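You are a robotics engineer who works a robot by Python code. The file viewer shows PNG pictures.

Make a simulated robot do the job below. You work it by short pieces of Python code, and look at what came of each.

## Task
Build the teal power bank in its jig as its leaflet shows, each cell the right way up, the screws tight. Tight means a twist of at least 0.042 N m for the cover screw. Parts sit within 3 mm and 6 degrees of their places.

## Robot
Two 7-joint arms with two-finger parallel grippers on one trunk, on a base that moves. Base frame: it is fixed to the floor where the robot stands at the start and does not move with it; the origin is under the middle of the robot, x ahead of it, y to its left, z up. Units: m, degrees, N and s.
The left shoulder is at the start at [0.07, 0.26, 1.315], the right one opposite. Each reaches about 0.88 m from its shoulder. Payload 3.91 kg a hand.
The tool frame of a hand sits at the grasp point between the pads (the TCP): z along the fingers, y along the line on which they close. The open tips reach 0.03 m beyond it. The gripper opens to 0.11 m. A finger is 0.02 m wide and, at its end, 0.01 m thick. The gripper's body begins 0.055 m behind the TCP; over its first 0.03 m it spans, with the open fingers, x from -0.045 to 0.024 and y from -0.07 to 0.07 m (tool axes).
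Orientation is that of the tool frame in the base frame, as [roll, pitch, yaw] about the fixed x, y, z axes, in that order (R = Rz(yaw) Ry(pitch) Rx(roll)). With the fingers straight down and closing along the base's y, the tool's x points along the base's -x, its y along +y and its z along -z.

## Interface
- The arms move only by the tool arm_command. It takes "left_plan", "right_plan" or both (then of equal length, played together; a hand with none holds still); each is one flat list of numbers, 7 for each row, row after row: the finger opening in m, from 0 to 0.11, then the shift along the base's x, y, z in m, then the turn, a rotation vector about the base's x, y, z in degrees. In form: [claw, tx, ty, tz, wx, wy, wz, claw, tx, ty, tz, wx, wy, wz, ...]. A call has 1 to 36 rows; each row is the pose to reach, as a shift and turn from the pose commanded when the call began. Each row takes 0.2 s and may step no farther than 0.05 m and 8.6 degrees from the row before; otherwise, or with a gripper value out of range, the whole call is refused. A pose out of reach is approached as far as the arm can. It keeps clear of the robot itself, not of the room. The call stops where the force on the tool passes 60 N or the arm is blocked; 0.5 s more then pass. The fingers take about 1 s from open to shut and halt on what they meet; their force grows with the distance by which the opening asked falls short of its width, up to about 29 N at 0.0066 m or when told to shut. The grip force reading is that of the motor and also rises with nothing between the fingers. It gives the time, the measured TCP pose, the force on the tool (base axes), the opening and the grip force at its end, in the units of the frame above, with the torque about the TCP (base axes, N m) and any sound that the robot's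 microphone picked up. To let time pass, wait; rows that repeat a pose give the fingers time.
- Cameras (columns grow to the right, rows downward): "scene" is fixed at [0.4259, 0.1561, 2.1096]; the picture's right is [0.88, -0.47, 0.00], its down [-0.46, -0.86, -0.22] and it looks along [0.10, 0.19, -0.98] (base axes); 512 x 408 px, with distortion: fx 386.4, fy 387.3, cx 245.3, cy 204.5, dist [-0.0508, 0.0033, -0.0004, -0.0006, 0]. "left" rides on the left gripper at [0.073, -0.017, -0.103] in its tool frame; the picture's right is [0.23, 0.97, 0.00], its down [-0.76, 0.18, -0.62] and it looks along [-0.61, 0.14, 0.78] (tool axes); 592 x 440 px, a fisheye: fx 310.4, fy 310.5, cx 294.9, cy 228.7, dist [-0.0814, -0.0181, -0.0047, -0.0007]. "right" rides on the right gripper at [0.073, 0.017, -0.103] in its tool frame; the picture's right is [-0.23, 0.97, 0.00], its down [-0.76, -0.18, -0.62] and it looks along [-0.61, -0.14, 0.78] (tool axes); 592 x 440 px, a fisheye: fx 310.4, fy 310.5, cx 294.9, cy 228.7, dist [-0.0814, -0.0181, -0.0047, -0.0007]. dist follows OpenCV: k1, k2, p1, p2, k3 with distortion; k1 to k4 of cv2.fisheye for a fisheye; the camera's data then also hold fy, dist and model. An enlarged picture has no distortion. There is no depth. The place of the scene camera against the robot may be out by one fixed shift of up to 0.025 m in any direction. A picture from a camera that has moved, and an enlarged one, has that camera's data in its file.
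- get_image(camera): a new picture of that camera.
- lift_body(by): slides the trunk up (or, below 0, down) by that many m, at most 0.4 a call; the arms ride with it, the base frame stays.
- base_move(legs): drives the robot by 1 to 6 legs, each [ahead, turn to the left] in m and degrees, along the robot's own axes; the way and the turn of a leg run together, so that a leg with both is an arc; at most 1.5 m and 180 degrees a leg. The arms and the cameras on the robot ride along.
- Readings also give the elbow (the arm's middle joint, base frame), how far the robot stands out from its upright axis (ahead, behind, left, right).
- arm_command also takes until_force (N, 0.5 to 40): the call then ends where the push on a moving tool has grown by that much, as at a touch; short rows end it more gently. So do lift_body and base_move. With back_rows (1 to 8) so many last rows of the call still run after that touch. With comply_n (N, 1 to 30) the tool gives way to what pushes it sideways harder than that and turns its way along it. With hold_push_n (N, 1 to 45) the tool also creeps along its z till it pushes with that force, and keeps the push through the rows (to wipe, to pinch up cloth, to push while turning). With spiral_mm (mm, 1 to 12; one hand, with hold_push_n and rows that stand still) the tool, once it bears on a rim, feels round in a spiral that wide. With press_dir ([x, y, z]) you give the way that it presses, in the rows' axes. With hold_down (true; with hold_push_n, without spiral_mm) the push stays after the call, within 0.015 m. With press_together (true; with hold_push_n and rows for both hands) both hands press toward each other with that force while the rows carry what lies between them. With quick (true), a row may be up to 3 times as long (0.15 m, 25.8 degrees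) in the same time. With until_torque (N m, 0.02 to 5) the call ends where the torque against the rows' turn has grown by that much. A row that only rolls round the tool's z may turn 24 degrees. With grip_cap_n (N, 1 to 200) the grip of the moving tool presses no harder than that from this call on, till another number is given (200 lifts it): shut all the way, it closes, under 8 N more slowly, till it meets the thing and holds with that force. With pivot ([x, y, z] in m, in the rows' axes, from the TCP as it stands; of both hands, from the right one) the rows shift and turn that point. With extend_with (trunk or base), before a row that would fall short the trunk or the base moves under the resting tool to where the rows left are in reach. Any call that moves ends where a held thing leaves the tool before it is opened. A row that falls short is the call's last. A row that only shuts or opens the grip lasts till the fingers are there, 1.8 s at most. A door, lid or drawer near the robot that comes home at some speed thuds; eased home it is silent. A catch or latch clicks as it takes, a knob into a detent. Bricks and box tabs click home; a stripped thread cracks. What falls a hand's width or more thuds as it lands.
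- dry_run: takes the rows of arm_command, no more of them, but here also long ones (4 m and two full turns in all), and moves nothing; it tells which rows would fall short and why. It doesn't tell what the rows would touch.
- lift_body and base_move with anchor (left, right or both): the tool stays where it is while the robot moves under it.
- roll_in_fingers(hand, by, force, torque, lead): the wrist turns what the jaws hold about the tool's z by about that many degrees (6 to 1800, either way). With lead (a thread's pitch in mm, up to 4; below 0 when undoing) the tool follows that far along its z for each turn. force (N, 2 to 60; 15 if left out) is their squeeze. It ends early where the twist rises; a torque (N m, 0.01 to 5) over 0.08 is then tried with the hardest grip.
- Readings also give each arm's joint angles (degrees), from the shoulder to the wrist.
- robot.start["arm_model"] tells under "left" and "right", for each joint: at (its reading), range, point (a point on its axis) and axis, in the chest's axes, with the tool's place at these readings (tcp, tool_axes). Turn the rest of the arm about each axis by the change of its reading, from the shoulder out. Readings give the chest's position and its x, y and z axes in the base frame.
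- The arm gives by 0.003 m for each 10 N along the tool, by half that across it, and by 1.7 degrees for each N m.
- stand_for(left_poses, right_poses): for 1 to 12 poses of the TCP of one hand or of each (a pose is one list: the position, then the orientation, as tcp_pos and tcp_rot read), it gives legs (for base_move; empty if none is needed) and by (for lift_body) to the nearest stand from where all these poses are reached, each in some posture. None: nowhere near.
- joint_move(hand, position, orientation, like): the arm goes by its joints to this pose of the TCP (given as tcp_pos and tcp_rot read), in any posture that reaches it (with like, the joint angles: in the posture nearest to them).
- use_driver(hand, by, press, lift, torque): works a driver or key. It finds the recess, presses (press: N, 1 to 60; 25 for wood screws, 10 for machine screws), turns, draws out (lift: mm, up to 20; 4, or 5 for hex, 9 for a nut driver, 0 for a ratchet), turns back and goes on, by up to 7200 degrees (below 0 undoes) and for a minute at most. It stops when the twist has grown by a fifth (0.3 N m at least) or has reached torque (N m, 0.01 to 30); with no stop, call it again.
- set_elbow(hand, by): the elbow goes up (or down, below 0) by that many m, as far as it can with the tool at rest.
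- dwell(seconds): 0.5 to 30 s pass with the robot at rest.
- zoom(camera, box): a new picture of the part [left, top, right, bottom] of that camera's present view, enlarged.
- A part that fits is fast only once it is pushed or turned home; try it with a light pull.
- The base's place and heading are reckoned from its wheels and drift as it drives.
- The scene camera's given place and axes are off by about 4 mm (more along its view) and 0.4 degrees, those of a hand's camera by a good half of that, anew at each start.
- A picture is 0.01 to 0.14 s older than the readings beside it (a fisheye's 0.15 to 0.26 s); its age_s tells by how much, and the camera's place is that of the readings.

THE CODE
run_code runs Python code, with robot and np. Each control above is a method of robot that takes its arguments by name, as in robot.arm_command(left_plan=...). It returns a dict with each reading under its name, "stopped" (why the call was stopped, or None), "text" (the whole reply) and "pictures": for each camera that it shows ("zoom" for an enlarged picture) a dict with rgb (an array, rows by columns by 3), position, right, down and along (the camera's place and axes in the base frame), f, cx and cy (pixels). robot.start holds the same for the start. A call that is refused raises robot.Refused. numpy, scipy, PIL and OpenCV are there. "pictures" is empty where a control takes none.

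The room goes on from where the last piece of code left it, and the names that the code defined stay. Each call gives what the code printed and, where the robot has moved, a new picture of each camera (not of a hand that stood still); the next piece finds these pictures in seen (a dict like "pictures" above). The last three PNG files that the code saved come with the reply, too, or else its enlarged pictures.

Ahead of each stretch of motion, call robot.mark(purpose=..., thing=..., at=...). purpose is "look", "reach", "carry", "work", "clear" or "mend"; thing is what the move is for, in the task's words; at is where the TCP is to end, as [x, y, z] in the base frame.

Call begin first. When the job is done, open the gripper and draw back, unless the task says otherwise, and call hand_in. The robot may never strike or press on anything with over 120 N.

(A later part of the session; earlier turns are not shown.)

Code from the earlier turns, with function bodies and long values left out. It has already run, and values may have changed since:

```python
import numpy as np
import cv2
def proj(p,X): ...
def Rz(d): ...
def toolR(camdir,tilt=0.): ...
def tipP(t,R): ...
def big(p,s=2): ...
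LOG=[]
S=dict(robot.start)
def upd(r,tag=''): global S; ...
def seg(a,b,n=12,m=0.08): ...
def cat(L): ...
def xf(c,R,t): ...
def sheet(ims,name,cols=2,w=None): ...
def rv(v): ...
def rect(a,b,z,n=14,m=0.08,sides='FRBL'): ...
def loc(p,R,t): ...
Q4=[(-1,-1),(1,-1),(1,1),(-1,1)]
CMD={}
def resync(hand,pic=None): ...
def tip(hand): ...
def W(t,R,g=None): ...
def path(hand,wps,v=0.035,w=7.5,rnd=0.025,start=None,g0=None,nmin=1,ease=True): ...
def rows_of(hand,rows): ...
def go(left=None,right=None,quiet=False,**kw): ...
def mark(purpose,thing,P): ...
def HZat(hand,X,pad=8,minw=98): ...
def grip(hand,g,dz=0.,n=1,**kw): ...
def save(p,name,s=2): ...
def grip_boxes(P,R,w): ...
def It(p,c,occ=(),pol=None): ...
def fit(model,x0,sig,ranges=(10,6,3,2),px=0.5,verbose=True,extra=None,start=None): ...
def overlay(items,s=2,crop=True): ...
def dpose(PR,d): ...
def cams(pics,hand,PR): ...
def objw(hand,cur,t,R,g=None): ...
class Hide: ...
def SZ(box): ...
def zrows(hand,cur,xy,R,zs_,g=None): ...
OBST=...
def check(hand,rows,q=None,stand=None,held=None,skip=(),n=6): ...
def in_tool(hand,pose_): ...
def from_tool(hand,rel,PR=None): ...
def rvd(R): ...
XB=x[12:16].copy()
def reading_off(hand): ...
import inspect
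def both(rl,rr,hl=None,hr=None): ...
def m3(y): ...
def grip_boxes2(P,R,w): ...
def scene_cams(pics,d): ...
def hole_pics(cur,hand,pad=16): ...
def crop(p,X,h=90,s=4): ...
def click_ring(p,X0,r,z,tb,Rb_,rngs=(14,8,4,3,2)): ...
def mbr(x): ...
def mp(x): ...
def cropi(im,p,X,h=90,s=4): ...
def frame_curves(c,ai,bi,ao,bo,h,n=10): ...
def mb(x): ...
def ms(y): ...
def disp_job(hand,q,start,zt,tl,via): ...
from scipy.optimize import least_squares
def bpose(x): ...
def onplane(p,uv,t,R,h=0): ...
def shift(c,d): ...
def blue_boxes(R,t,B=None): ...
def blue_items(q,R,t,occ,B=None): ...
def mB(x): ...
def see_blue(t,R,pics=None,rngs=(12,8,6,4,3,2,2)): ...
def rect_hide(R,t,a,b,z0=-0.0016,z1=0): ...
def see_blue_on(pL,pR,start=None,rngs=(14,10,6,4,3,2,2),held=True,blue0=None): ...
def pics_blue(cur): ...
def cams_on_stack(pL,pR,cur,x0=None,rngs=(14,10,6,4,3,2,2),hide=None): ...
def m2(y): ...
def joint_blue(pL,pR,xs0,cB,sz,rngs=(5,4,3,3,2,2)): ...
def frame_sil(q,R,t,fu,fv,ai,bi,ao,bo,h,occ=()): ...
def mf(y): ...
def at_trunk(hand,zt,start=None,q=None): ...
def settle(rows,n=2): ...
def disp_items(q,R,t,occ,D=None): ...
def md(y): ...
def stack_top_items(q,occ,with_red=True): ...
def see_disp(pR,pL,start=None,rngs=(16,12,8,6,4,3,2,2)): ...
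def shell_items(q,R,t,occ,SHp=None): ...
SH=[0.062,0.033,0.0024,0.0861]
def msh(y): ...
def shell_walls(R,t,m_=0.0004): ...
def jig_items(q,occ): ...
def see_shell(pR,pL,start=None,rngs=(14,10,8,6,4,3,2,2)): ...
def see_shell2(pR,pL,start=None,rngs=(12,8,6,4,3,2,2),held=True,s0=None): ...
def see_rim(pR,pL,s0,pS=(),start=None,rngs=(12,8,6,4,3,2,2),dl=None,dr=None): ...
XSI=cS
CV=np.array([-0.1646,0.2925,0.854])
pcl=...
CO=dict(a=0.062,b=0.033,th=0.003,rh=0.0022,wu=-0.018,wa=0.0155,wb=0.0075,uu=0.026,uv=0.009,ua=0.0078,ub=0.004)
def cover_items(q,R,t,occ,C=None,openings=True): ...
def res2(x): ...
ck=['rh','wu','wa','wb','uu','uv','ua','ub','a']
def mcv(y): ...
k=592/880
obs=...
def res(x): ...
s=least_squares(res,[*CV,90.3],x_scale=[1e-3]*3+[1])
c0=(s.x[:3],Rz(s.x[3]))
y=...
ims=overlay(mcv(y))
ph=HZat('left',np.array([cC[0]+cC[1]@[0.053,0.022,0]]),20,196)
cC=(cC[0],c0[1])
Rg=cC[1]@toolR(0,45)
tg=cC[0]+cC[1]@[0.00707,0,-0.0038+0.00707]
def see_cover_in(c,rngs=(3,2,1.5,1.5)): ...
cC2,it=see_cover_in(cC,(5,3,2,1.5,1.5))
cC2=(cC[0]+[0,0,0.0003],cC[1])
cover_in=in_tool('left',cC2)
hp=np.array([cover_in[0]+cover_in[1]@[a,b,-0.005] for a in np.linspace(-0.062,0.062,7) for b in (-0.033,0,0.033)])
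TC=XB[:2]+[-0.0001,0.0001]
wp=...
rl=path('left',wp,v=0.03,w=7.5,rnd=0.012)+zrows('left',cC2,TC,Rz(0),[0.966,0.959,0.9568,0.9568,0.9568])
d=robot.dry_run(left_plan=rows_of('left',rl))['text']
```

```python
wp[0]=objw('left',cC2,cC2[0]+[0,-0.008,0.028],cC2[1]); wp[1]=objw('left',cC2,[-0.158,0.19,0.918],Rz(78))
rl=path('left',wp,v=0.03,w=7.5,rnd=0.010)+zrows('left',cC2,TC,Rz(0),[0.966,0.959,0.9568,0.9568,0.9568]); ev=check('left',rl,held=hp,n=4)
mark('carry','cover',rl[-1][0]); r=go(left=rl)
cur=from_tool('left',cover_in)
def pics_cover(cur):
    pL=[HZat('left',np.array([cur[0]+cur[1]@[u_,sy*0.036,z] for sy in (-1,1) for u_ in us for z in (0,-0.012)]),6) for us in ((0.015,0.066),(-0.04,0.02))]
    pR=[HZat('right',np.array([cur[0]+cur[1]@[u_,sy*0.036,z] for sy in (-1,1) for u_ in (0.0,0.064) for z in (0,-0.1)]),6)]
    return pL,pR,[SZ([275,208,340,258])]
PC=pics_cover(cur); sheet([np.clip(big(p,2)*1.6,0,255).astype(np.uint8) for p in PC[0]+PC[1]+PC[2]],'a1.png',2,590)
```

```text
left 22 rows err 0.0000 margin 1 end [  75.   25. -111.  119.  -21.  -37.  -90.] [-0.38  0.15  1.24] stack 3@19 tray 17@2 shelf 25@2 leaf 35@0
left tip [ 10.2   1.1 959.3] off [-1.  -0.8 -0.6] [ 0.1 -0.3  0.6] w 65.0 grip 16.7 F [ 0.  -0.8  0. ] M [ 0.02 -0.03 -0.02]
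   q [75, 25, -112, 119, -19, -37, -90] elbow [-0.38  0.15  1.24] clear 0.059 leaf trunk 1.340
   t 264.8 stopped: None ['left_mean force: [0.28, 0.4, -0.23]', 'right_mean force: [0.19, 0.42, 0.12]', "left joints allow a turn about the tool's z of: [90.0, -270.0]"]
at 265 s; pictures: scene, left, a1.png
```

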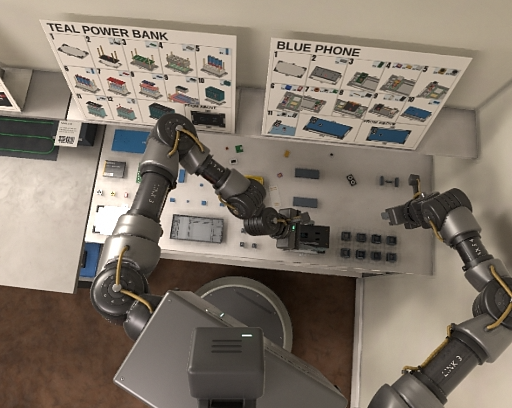

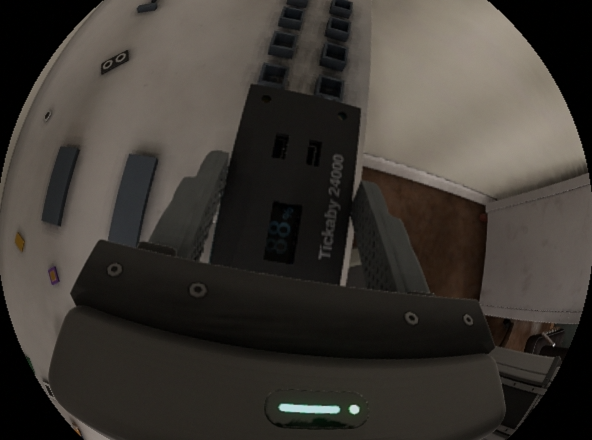

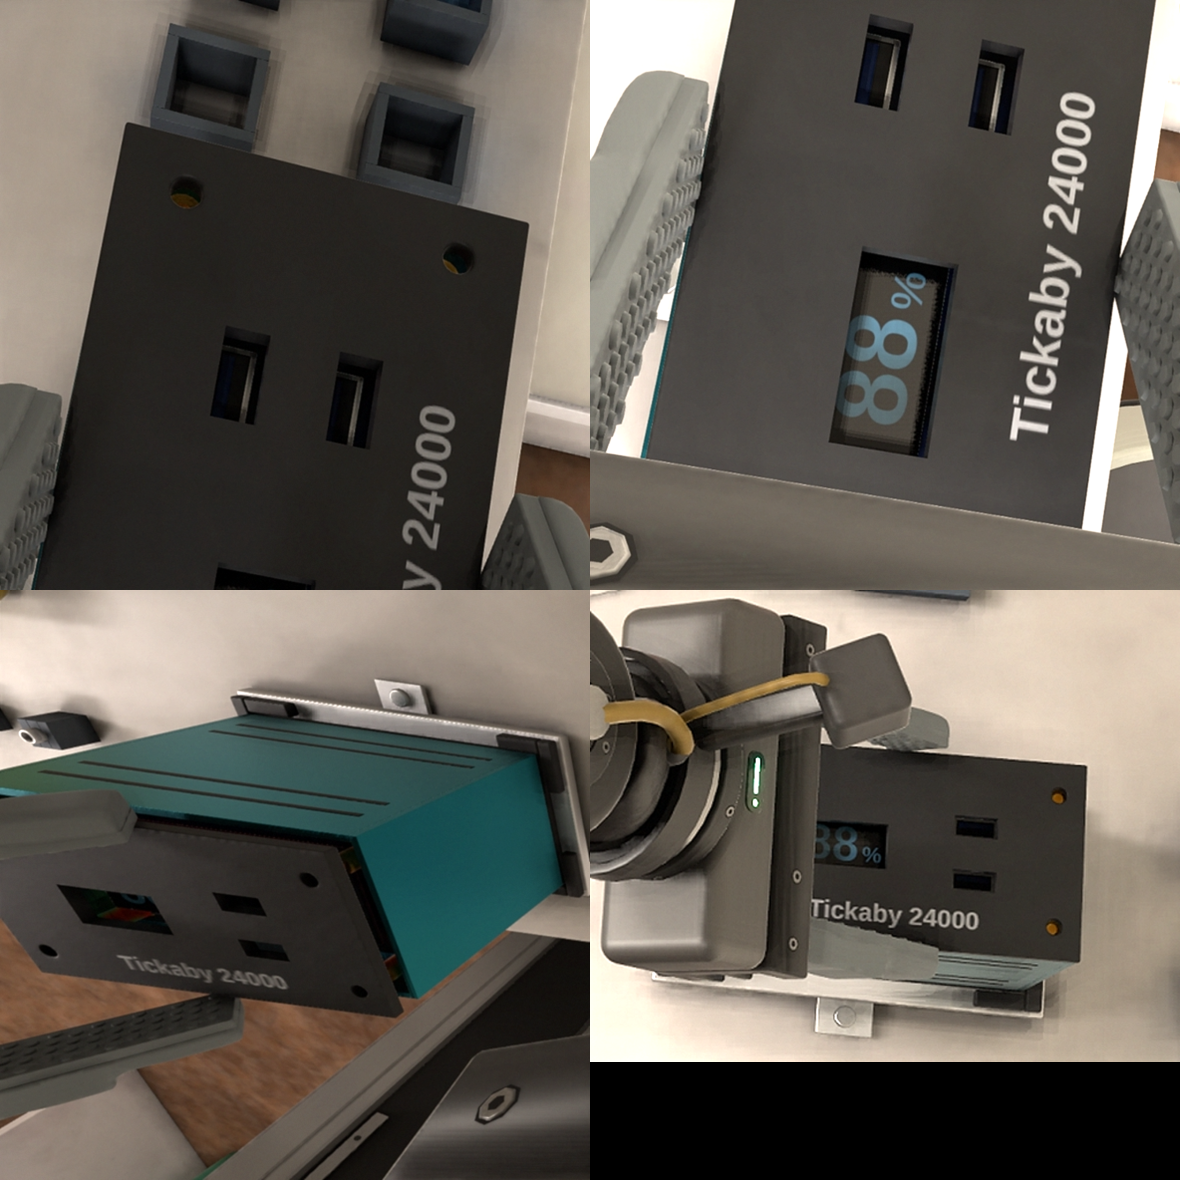

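```python
def shell_outer(q,R,t,occ):
    a,b,w,H=SH; c=loc(q,R,t); near={'F':c[1]<-b,'B':c[1]>b,'L':c[0]<-a,'R':c[0]>a}
    L=[rect(a,b,0,24,0.04)]+[rect(a,b,-H,14,0.06,s) for s in 'FRBL' if near[s]]
    for sx,sy in Q4:
        if near['R' if sx>0 else 'L'] or near['B' if sy>0 else 'F']: L.append(seg([sx*a,sy*b,-0.004],[sx*a,sy*b,-H+0.004],16))
    return It(q,xf(cat(L),R,t),occ+[(R,t,[-a+4e-4,-b+4e-4,-H+4e-4],[a-4e-4,b-4e-4,-4e-4])])
def cover_hide(R,t,thru=True):
    def f(p,X):
        o=loc(p,R,t); d=(X-t)@R-o; hid=np.zeros(len(X),bool)
        for z in (0,-0.003):
            s=(z-o[2])/d[:,2]; q=o+d*s[:,None]; ins=(np.abs(q[:,0])<0.0625)&(np.abs(q[:,1])<0.0335)&(s<1)&(s>0)
            if thru: ins&=~((np.abs(q[:,0]-0.026)<0.0068)&(np.abs(np.abs(q[:,1])-0.009)<0.003))&~((np.abs(q[:,0]+0.018)<0.0144)&(np.abs(q[:,1])<0.007))
            hid|=ins
        return hid
    return Hide(f)
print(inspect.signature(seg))
def see_cover(pL,pR,pS,start=None,rngs=(12,8,6,4,3,2,2),held=True,c0=None):
    dl=reading_off('left')*[0.7,0.7,1,0.8,0.8,0.8]; dr=reading_off('right')*[0.7,0.7,1,0.8,0.8,0.8]
    def poses(x):
        TL=dpose(CMD['left'],x[:6]); t,R=from_tool('left',cover_in,TL) if held else c0; return TL,dpose(CMD['right'],x[6:12]),t+x[12:15],rv(x[15:18])@R,np.r_[XSI[0][:2],0.9455]+x[20:23],Rz(x[23])
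    def m(x):
        TL,TR,t,R,ts,Rs=poses(x); gb=grip_boxes2(*TL,S['left_width']+0.001)+grip_boxes(*TR,S['right_width'])+[(TL[1],TL[0],[0.02,-0.045,-0.15],[0.1,0.01,-0.085]),(TL[1],TL[0],[-0.046,-0.07,-0.16],[0.03,0.07,-0.06])]*1; ch=[cover_hide(R,t)]; out=[]
        solid=[(Rs,ts,[-0.0625,-0.0335,-0.086],[0.0625,0.0335,0])]
        for q in cams(pL,'left',TL):
            g2=grip_boxes2(*TL,S['left_width']+0.001); out+=cover_items(q,R,t,g2)+[shell_outer(q,Rs,ts,g2+ch)]
        for q in cams(pR,'right',TR)+scene_cams(pS,x[18:20]):
            out+=cover_items(q,R,t,gb)+[shell_outer(q,Rs,ts,gb+ch)]+jig_items(q,gb+ch+solid)
        return out
    x,sd=fit(m,np.r_[dl,dr,np.zeros(12)],[0.0015]*3+[0.25]*3+[0.002]*3+[0.3]*3+([0.0005,0.0003,0.001,0.3,0.8,0.3] if held else [0.001]*3+[0.5]*3)+[0.0006]*2+[0.0002,0.0002,0.0003,0.1],ranges=rngs,start=start)
    TL,TR,t,R,ts,Rs=poses(x); print((x*1000).round(2)); print('cover vs shell',((t-ts)*1000).round(2),rvd(R@Rs.T).round(2),'sd',(sd[12:18]*1000).round(2)); return x,m,(t,R),(ts,Rs)
x,m,cC3,cS3=see_cover(*PC); sheet(overlay(m(x)),'a1.png',2,590)
```

```text
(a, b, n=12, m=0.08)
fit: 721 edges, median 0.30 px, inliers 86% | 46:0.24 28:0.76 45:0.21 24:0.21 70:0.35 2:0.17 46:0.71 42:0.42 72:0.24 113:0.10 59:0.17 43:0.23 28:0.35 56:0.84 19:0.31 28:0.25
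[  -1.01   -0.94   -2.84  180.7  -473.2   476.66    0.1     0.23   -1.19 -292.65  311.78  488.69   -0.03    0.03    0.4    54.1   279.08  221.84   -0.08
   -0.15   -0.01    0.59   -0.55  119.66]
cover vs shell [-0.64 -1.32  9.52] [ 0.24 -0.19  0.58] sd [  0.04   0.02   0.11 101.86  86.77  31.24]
at 265 s; pictures: a1.png
```

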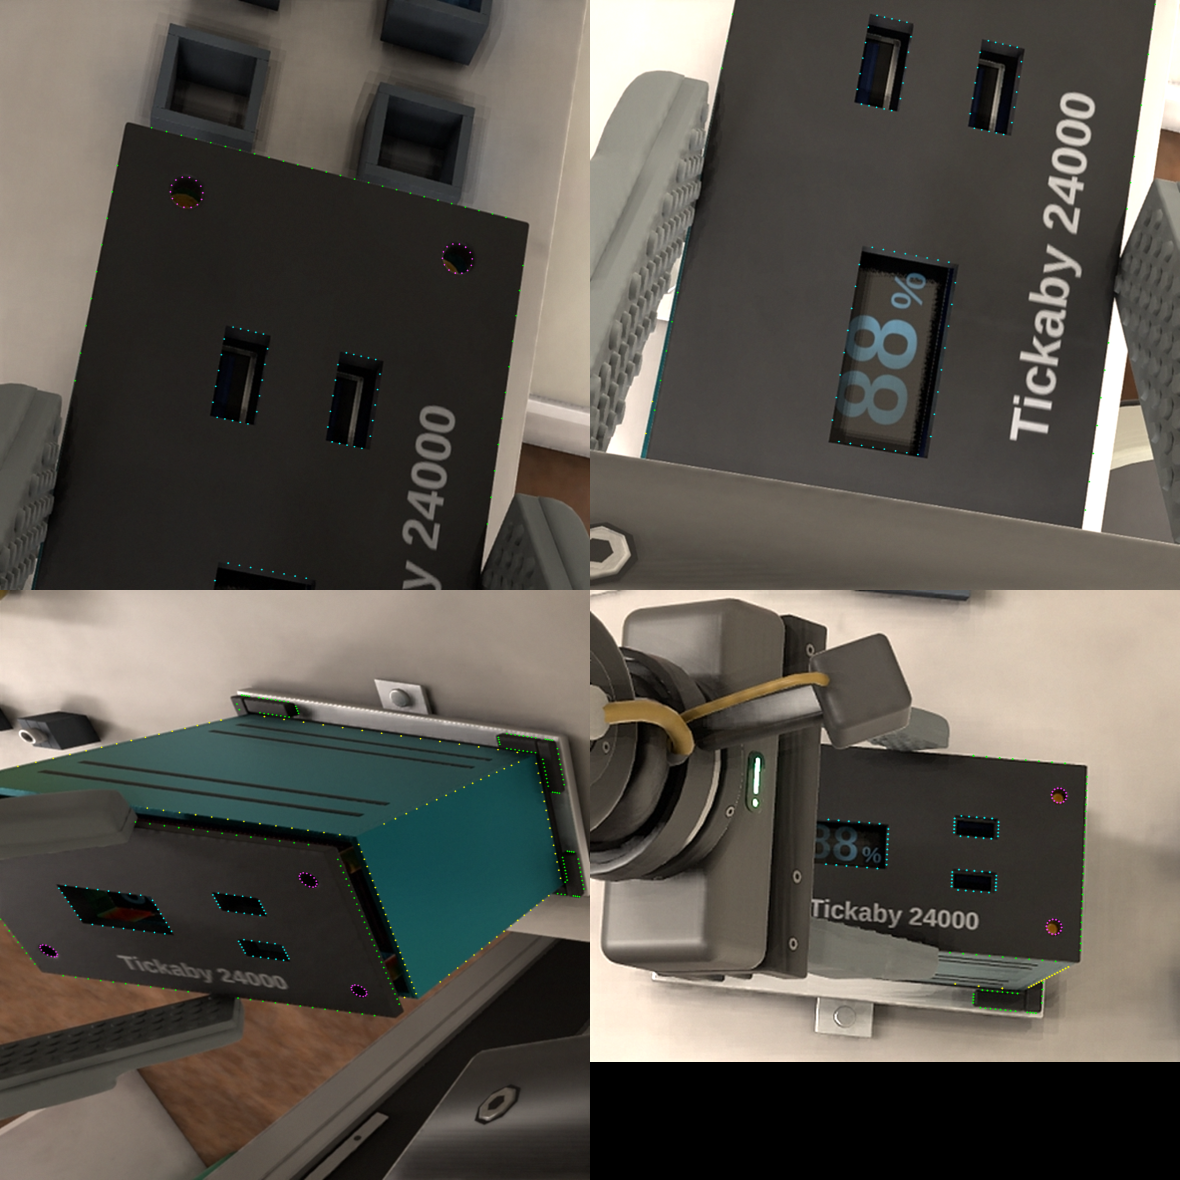

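```python
import inspect
xyT=np.array([0.0039,0.0021]); RT=Rz(0.06)
rows=zrows('left',cC3,(xyT+cC3[0][:2])/2,rv(np.array(rvd(cC3[1]))/2),[0.9535])+zrows('left',cC3,xyT,RT,[0.9522,0.9514])
rows=settle(rows,2)
mark('carry','cover',rows[-1][0])
r=go(left=rows,until_force=3)
cur=(np.r_[xyT,0.9514],RT)
PC=pics_cover(cur)
x,m,cC4,cS4=see_cover(*PC)
print(cC4,cS4)
```

```text
left tip [ 12.3   3.3 956. ] off [ 0.4  0.5 -0.7] [-0.3  0.   0.4] w 65.0 grip 16.9 F [ 0.4 -0.4 -0.6] M [-0.04  0.02  0.  ]
   q [75, 25, -112, 118, -19, -36, -90] elbow [-0.38  0.15  1.24] clear 0.059 leaf trunk 1.340
   t 266.0 stopped: None ['left_mean force: [0.03, -0.18, -0.86]', 'right_mean force: [0.09, 0.43, -0.03]', "left joints allow a turn about the tool's z of: [90.0, -270.0]"]
fit: 711 edges, median 0.26 px, inliers 88% | 46:0.15 27:0.93 42:0.26 23:0.22 61:0.14 42:0.79 42:0.18 72:0.22 110:0.13 60:0.21 43:0.13 28:0.38 60:0.53 27:0.15 28:0.40
[  -0.65   -0.21   -1.97 -110.67 -189.11  513.55   -0.21    0.04   -1.19 -226.87  323.26  488.71    0.09    0.02    0.25   59.66  271.03  244.58   -0.14
   -0.11    0.08    0.56   -0.57  138.37]
cover vs shell [0.4  0.46 7.11] [-0.29  0.27 -0.02] sd [  0.03   0.02   0.09 101.33  81.91  29.19]
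(array([0.0043, 0.0027, 0.952 ]), array([[ 1.    , -0.0021,  0.0048],
       [ 0.0021,  1.    ,  0.005 ],
       [-0.0048, -0.005 ,  1.    ]])) (array([0.0039, 0.0023, 0.9449]), array([[ 1.    , -0.0024,  0.    ],
       [ 0.0024,  1.    ,  0.    ],
       [ 0.    ,  0.    ,  1.    ]]))
at 266 s; pictures: scene, 546_zoom.png, 547_zoom.png, 548_zoom.png
```

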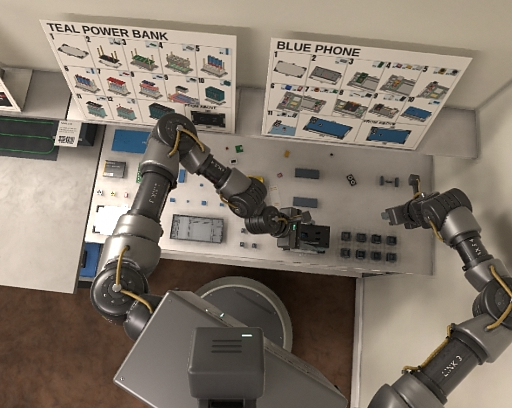

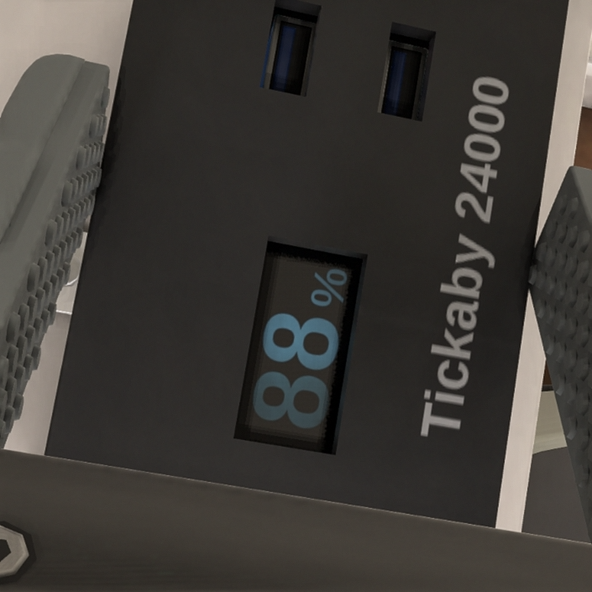

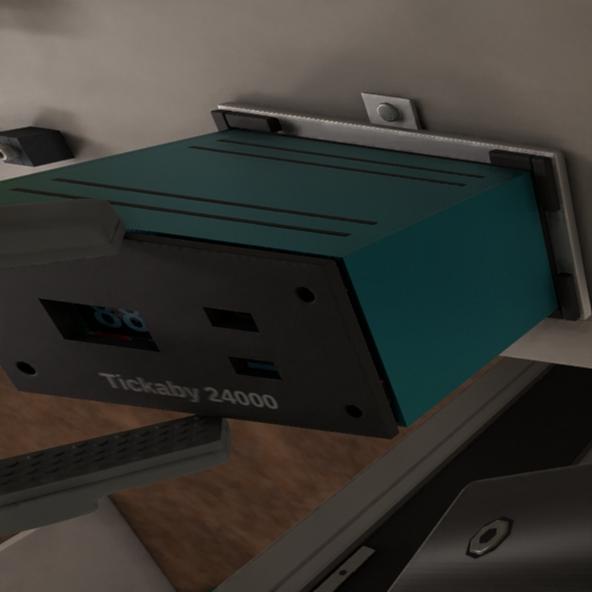

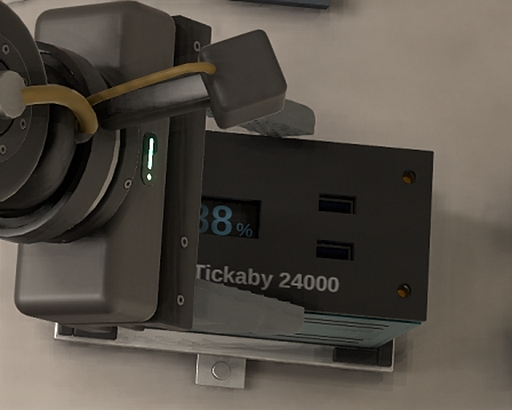

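```python
xyT=np.array([0.0039,0.0022]); RT=cC4[1]
rows=zrows('left',cC4,xyT,RT,[0.9512,0.9502,0.9492,0.9484,0.9477,0.9470])
mark('carry','cover',rows[-1][0])
r=go(left=rows,until_force=4)
print(r['text'][:900])
```

```text
left tip [ 10.9   3.  954.7] off [-0.7  0.8  0.6] [-0.  -0.  -0.1] w 65.0 grip 16.5 F [-0.6 -0.6  0.2] M [-0.03  0.01  0.01]
   q [75, 25, -112, 118, -19, -36, -90] elbow [-0.38  0.15  1.24] clear 0.059 leaf trunk 1.340
   t 267.5 stopped: stopped in row 5 (left hand): the force on the tool changed by as much as was asked; the commanded pose now lies on the row's line, as far along as the tool got ["left joints allow a turn about the tool's z of: [90.0, -270.0]", "stopped in row 5 (left hand): the force on the tool changed by as much as was asked; the commanded pose now lies on the row's line, as far along as the tool got"]
time: 267.5
left_tcp_pos: [0.6764, 0.2043, 0.976]
left_tcp_rot: [179.4, -44.8, -33.1]
left_ft_force: [-0.8, -0.2, 0.2]
left_moment: [-0.02, 0.02, 0.01]
left_width: 0.065
left_grip_force: 16.5
left_joint angles: [75.1, 24.6, -112.4, 117.9, -19.3, -35.8, -90.5]
left_elbow: [0.4487, 0.5312, 1.2383]
right_tcp_pos: [0.9392, 0.1291, 0.9995]
right_tcp_rot: [-179.7, -10.0, 77.0]
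right_ft_force: [0.6, -1.1, 0.3]
right_moment: [0.0, -0.03, 0.0]
right_width: 0.0504
right_grip_force: 0.0
right_joint angles: [92.5, 24.9, -113.3, 79.3, -58.6, 4.8, -79.5]
right_elbow: [0.8714, -0.1267, 1.3449]
left joints allow a turn about the tool's z of: [90.0, -270.0]
trunk travel left (down, up): [-0.851, 0.089]
robot x, y, heading: [0.3024, -0.0109, 31.4]
stands out: [0.693, 0.284, 0.464, 0.475]
chest position: [0.3029, -0.0168, 1.3401]
chest axes: [[0.8529, 0.522, 0.0], [-0.522, 0.8529, 0.0], [0.0, 0.0, 1.0]]
st
at 267 s; pictures: scene
```

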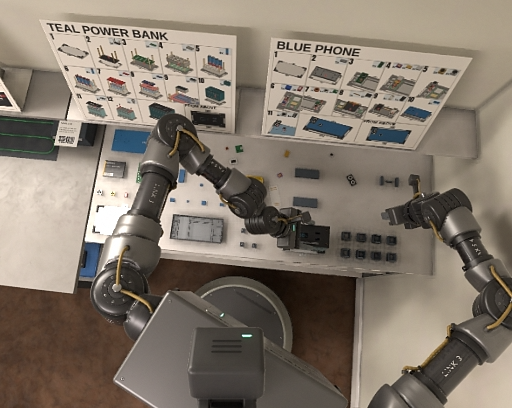

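```python
cur=(np.r_[xyT,0.950],RT)
PC=pics_cover(cur)
x,m,cC5,cS5=see_cover(*PC)
print(cC5,cS5)
save([PC[0][0],PC[1][0]]) if False else None
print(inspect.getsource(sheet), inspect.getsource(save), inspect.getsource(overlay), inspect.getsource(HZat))
```

```text
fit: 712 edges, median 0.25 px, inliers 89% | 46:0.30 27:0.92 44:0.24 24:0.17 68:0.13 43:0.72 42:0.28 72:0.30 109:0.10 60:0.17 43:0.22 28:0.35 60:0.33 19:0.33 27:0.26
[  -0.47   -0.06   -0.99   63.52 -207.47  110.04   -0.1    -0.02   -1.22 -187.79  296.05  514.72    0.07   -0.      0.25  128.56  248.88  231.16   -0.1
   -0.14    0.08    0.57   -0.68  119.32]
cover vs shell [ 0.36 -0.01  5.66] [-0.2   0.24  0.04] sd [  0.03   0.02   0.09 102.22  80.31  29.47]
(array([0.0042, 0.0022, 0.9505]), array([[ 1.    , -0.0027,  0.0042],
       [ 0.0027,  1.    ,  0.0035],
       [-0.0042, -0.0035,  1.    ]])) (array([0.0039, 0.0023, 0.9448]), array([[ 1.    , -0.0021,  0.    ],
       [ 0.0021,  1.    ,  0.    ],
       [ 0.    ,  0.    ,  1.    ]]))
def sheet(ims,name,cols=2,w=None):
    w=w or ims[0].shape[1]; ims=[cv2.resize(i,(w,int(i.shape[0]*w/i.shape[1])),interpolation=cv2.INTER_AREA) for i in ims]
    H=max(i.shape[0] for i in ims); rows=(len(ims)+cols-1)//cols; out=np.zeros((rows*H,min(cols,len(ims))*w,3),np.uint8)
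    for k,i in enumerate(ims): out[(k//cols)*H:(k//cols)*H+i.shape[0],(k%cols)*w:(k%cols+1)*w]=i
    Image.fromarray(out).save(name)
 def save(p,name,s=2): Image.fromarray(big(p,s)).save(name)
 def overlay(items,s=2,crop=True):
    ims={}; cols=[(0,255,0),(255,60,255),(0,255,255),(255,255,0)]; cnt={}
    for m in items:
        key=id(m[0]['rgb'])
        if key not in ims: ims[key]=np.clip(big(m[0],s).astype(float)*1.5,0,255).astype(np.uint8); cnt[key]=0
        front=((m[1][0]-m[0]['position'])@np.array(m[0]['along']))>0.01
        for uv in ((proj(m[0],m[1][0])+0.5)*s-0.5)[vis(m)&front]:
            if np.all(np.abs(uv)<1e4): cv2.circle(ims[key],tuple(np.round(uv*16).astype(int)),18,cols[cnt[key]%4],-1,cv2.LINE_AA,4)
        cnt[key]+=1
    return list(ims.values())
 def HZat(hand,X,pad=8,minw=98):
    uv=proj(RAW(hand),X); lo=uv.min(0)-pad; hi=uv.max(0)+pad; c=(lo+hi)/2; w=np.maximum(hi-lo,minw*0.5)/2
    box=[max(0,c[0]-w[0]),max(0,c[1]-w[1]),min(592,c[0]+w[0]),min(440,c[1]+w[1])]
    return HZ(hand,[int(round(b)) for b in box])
at 267 s; pictures: 553_zoom.png, 554_zoom.png, 555_zoom.png
```

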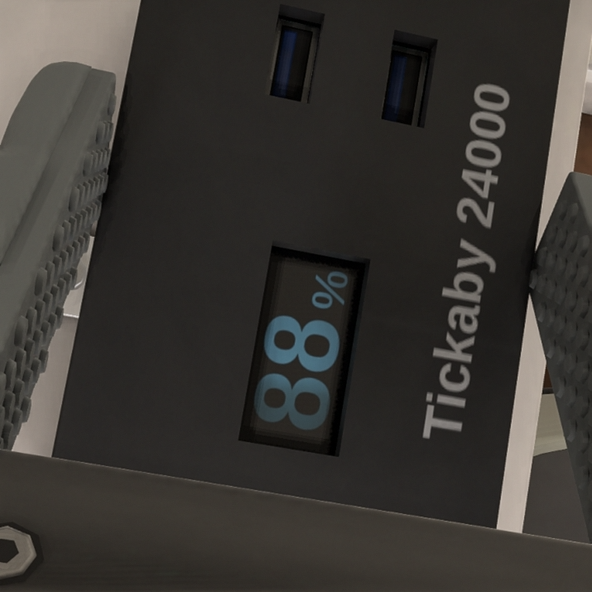

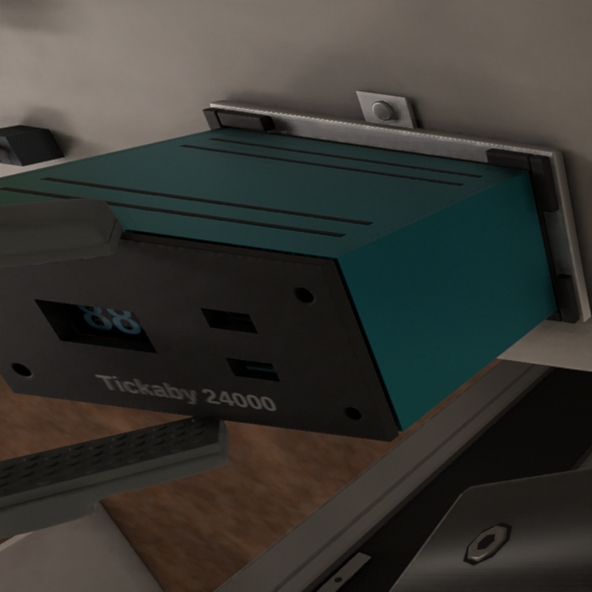

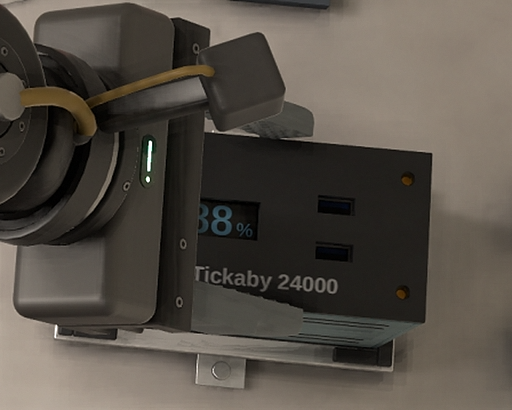

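```python
t,R=cC5
a=HZat('right',np.array([t+R@[0.062,sy*0.033,z] for sy in (1,) for z in (0,-0.01)]),14,minw=100)
b=HZat('right',np.array([t+R@[0.062,sy*0.033,z] for sy in (-1,) for z in (0,-0.01)]),14,minw=100)
c=HZat('right',np.array([t+R@[0.0,sy*0.033,z] for sy in (1,) for z in (0,-0.01)]),14,minw=100)
d=HZat('right',np.array([t+R@[0.0,sy*0.033,z] for sy in (-1,) for z in (0,-0.01)]),14,minw=100)
g=lambda p:np.clip(255*(p['rgb']/255.)**0.6,0,255).astype(np.uint8)
sheet([g(a),g(b),g(c),g(d)],'gap.png',2)
print([ (tag,l.get('left_ft_force'),l.get('left_mean force')) for tag,l in LOG[-5:]])
print(CO)
```

```text
[('go', [0.1, 0.8, -1.0], None), ('go', [-0.5, 1.0, 1.2], [0.31, -0.12, 0.28]), ('go', [-0.4, -0.7, 0.0], [0.28, 0.4, -0.23]), ('go', [0.1, -0.6, -0.6], [0.03, -0.18, -0.86]), ('go', [-0.8, -0.2, 0.2], None)]
{'a': 0.062, 'b': 0.033, 'th': 0.003, 'rh': 0.0025, 'wu': -0.018, 'wa': 0.0149, 'wb': 0.0075, 'uu': 0.026, 'uv': 0.009, 'ua': 0.0073, 'ub': 0.0034}
at 267 s; pictures: gap.png
```

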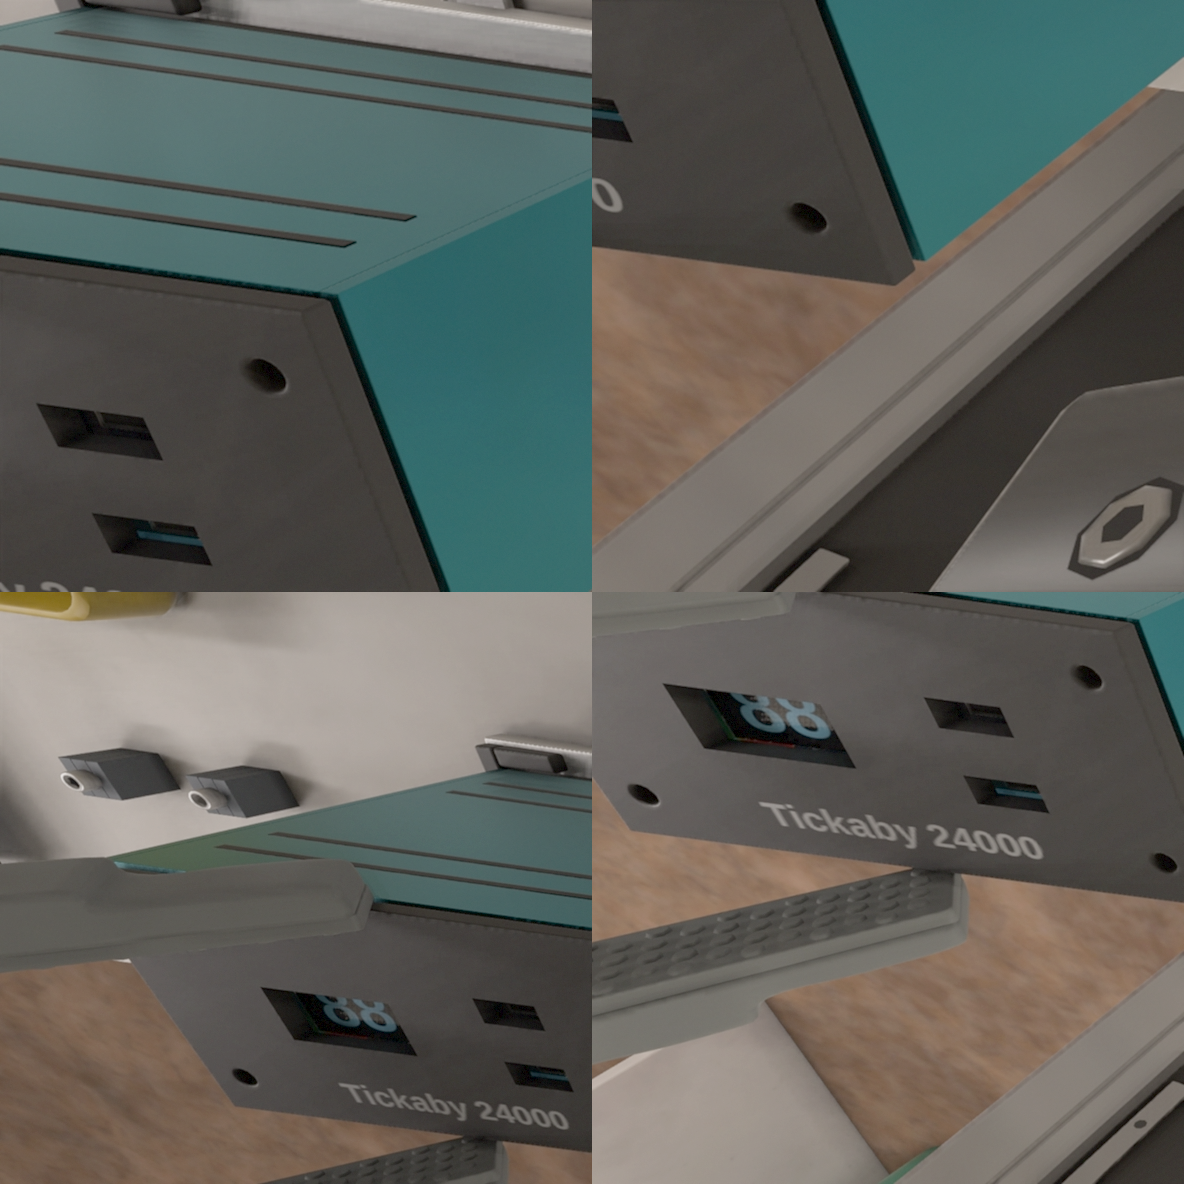

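```python
r=upd(robot.dwell(0.6)); print({k:v for k,v in r.items() if 'force' in k or 'moment' in k})
resync('left')
PC=pics_cover(cur)
x,m,cC5,cS5=see_cover(*PC)
print(cC5[0],cS5[0], tip('left'))
```

```text
Traceback (most recent call last):
  File "code201", line 1, in <module>
    r=upd(robot.dwell(0.6)); print({k:v for k,v in r.items() if 'force' in k or 'moment' in k})
          ~~~~~~~~~~~^^^^^
TypeError: Robot.__getattr__.<locals>.call() takes 0 positional arguments but 1 was given
at 267 s; pictures: none, as the robot has not moved
```

```python
r=upd(robot.dwell(seconds=0.6)); print({k:v for k,v in r.items() if 'force' in k or 'moment' in k})
PC=pics_cover(cur)
x,m,cC5,cS5=see_cover(*PC)
print(cC5[0],cS5[0], tip('left'))
```

```text
{'left_ft_force': [-0.3, -0.1, 1.9], 'left_mean force': [-0.37, -0.19, 0.87], 'left_moment': [0.02, -0.03, -0.07], 'left_grip_force': 16.0, 'right_ft_force': [0.4, -0.7, 0.1], 'right_mean force': [-0.19, 0.17, -0.34], 'right_moment': [-0.01, 0.02, 0.0], 'right_grip_force': 0.1}
fit: 717 edges, median 0.25 px, inliers 89% | 46:0.28 28:0.91 43:0.29 24:0.16 68:0.13 45:0.86 42:0.24 72:0.29 109:0.11 62:0.16 43:0.21 28:0.37 60:0.38 19:0.31 28:0.27
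[  -0.45   -0.04   -1.01   66.34 -222.53  124.9    -0.22   -0.18   -1.11 -210.08  293.59  506.43    0.07    0.      0.26   93.25  258.93  234.42   -0.1
   -0.13    0.09    0.58   -0.7   124.37]
cover vs shell [0.37 0.01 5.67] [-0.23  0.24  0.05] sd [  0.03   0.02   0.09 102.29  81.32  29.52]
[0.0043 0.0023 0.9505] [0.0039 0.0023 0.9448] [0.0116 0.0023 0.9541]
at 268 s; pictures: scene, 562_zoom.png, 563_zoom.png, 564_zoom.png
```

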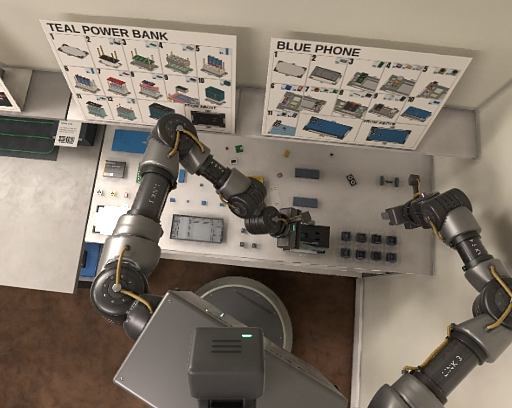

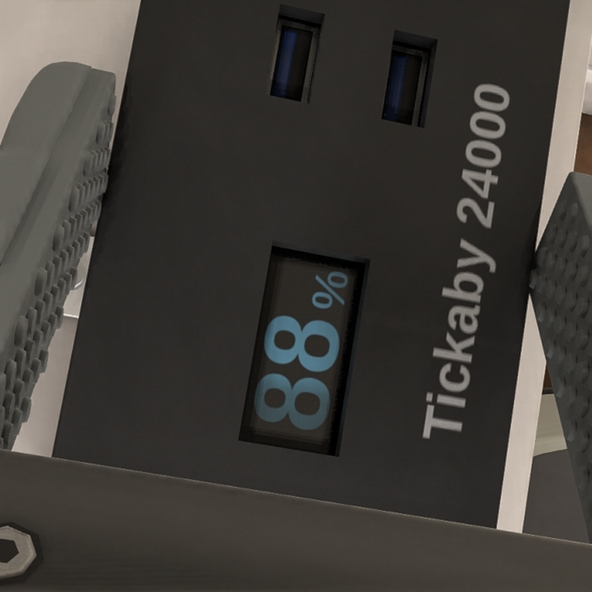

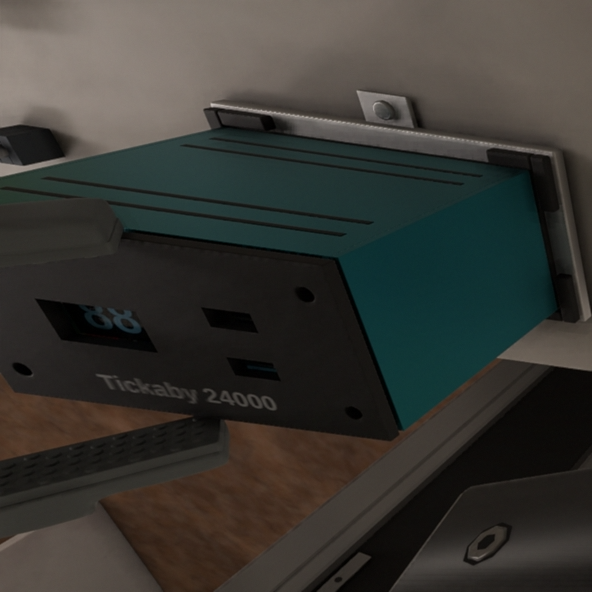

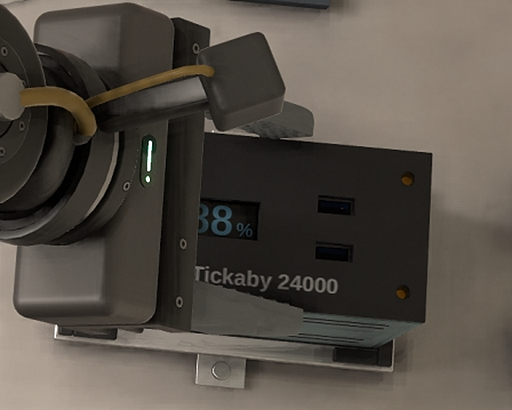

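```python
P,R=CMD['left']
rows=[(P+[-0.0004,0,0],R,0.0),(P+[-0.0004,0,-0.0005],R,0.0),(P+[-0.0004,0,-0.001],R,0.0)]
rows=settle(rows,3)
mark('carry','cover',rows[-1][0])
r=go(left=rows)
print({k:v for k,v in r.items() if ('force' in k or 'moment' in k) and 'left' in k})
PC=pics_cover(cur)
x,m,cC6,cS6=see_cover(*PC)
print(cC6[0],cS6[0], tip('left'))
```

```text
left tip [ 10.3   3.2 954.7] off [-1.   0.9  1.5] [ 0.  -0.2  0.1] w 65.0 grip 16.3 F [1.1 0.1 2.7] M [ 0.1  -0.01 -0.01]
   q [75, 25, -112, 118, -19, -36, -91] elbow [-0.38  0.15  1.24] clear 0.059 leaf trunk 1.340
   t 269.3 stopped: None ['left_mean force: [-0.33, -0.28, 2.36]', 'right_mean force: [-0.33, 0.41, -0.49]', "left joints allow a turn about the tool's z of: [90.0, -270.0]"]
{'left_ft_force': [1.0, -0.5, 2.7], 'left_mean force': [-0.33, -0.28, 2.36], 'left_moment': [0.08, -0.06, -0.01], 'left_grip_force': 16.3}
fit: 711 edges, median 0.25 px, inliers 88% | 46:0.30 27:0.88 46:0.38 24:0.21 67:0.18 44:0.80 42:0.23 72:0.32 109:0.10 61:0.19 43:0.15 28:0.42 55:0.23 20:0.26 27:0.21
[  -0.79   -0.01    0.02  175.29 -254.63  210.66   -0.25   -0.38   -0.99 -161.55  290.26  498.62    0.11    0.01    0.11  107.14  180.65  173.23   -0.08
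   -0.15    0.03    0.6    -0.67  123.91]
cover vs shell [-0.25  0.1   5.53] [-0.11  0.13  0.08] sd [  0.03   0.02   0.09 105.3   82.07  30.72]
[0.0036 0.0024 0.9504] [0.0038 0.0023 0.9448] [0.0112 0.0023 0.9531]
at 269 s; pictures: scene, 568_zoom.png, 569_zoom.png, 570_zoom.png
```

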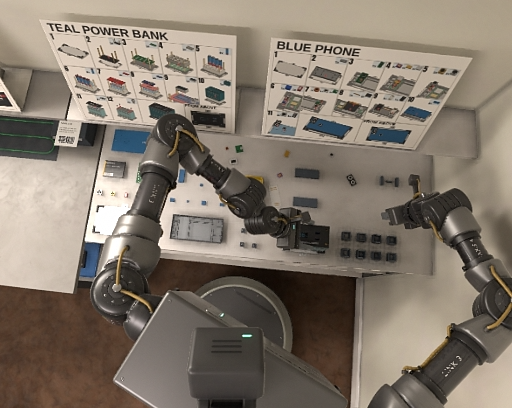

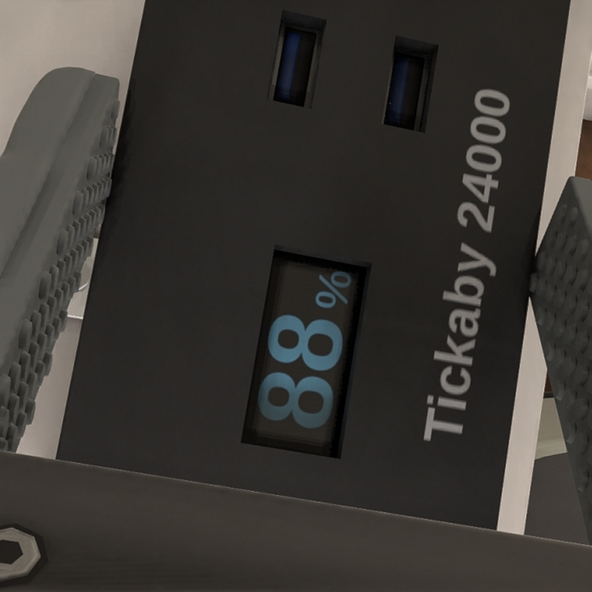

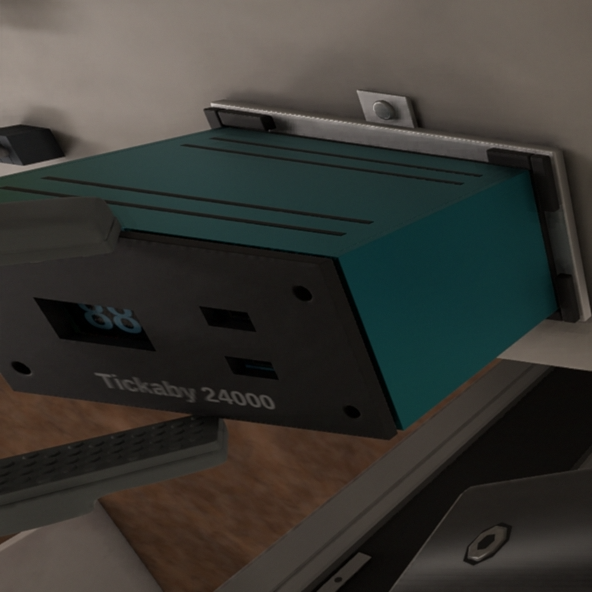

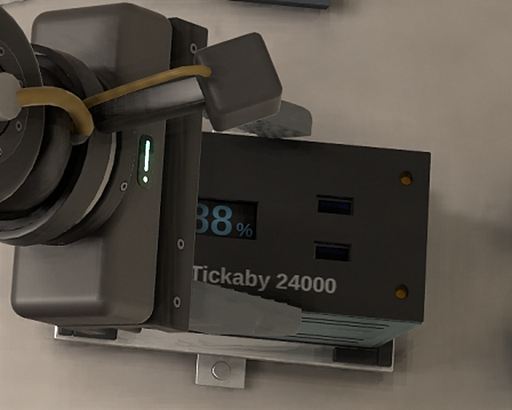

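```python
P,R=CMD['left']
rows=settle([(P+[0,0,0.0008],R,0.076)],2)
mark('clear','cover',rows[-1][0])
r=go(left=rows)
print(r['text'][-400:])
PC=pics_cover(cur)
x,m,cC7,cS7=see_cover(*PC,held=False,c0=(np.array([0.0038,0.0022,0.949]),Rz(0.1)))
print(cC7[0],cS7[0], tip('left'))
```

```text
left tip [ 10.6   3.6 954.9] off [-0.7  1.5  1. ] [-0.  -0.  -0.6] w 76.2 grip 0.1 F [-0.2 -0.  -0.8] M [ 0.01 -0.04 -0.04]
   q [75, 25, -112, 118, -19, -35, -91] elbow [-0.38  0.15  1.24] clear 0.059 leaf trunk 1.340
   t 270.3 stopped: None ['left_mean force: [0.25, 0.2, -0.38]', 'right_mean force: [0.1, -0.33, 0.41]', "left joints allow a turn about the tool's z of: [90.0, -270.0]"]
, 24.9, -113.3, 79.4, -58.6, 4.8, -79.5]
right_elbow: [0.8723, -0.1299, 1.3452]
left joints allow a turn about the tool's z of: [90.0, -270.0]
trunk travel left (down, up): [-0.851, 0.089]
robot x, y, heading: [0.3024, -0.0109, 31.4]
stands out: [0.693, 0.284, 0.465, 0.475]
chest position: [0.303, -0.0167, 1.3401]
chest axes: [[0.8529, 0.522, -0.0001], [-0.522, 0.8529, 0.0], [0.0001, 0.0001, 1.0]]
fit: 741 edges, median 0.30 px, inliers 87% | 55:0.24 27:0.63 46:0.44 34:0.13 65:0.19 55:0.89 42:0.24 71:0.35 110:0.29 62:0.24 47:0.22 28:0.32 53:0.39 18:0.31 28:0.24
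[  -0.72    0.24   -1.19  154.94 -370.47 -333.81   -0.18    0.02   -0.6  -145.15  192.92  546.13   -0.01    0.25    0.7   255.41   68.     17.63   -0.04
   -0.22   -0.12    0.89   -0.64  126.02]
cover vs shell [ 0.12 -0.12  4.84] [ 0.26  0.07 -0.01] sd [  0.11   0.09   0.14 113.51  88.23  63.73]
[0.0038 0.0025 0.9497] [0.0037 0.0026 0.9449] [0.0112 0.0023 0.9539]
at 270 s; pictures: scene, left, 574_zoom.png, 575_zoom.png, 576_zoom.png
```

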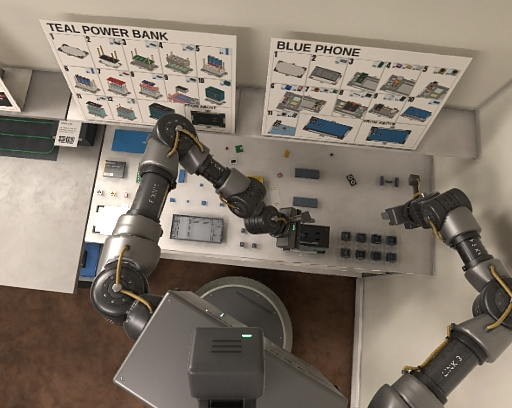

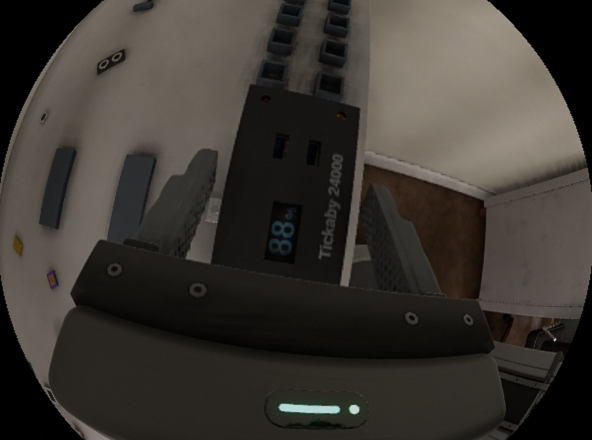

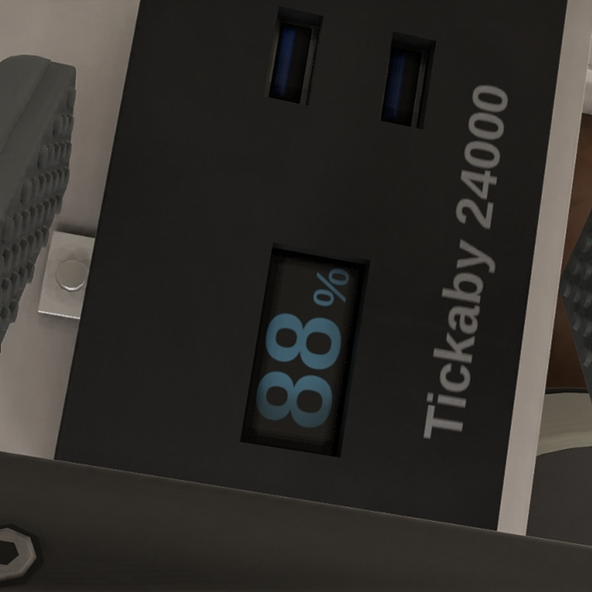

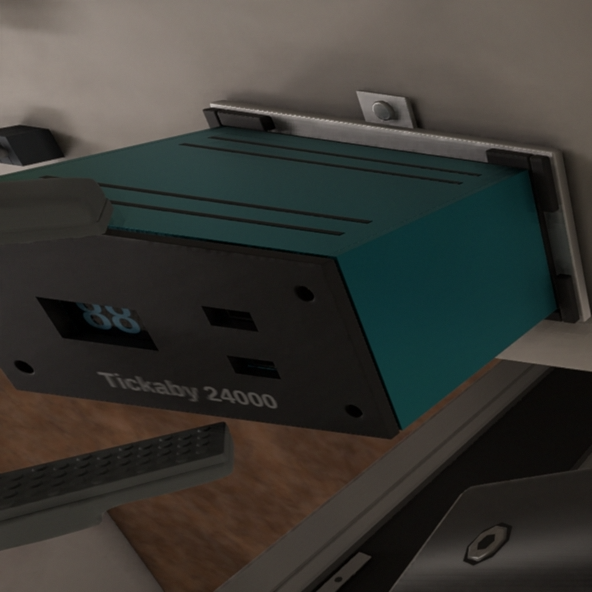

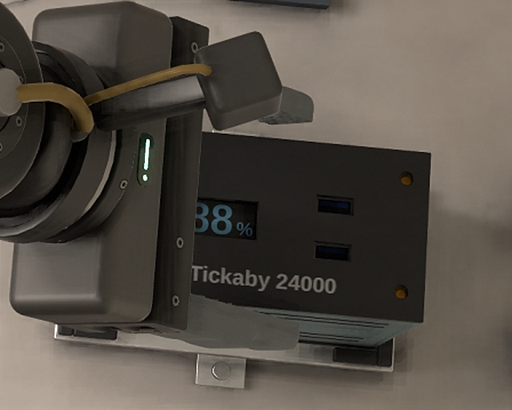

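```python
t,R=cC5
a2=HZat('right',np.array([t+R@[0.062,sy*0.033,z] for sy in (1,) for z in (0,-0.01)]),14,minw=100)
b2=HZat('right',np.array([t+R@[0.062,sy*0.033,z] for sy in (-1,) for z in (0,-0.01)]),14,minw=100)
c2=HZat('right',np.array([t+R@[0.0,sy*0.033,z] for sy in (1,) for z in (0,-0.01)]),14,minw=100)
gm=lambda p:np.clip(255*(p['rgb']/255.)**0.55,0,255).astype(np.uint8)
cr=lambda im,x0,y0,w=300:cv2.resize(im[y0:y0+w,x0:x0+w],(600,600),interpolation=cv2.INTER_CUBIC)
sheet([cr(gm(a),170,180),cr(gm(a2),170,180),cr(gm(b),170,60),cr(gm(b2),170,60),cr(gm(c),280,180),cr(gm(c2),280,180)],'gap.png',2)
```

```text
at 270 s; pictures: gap.png
```

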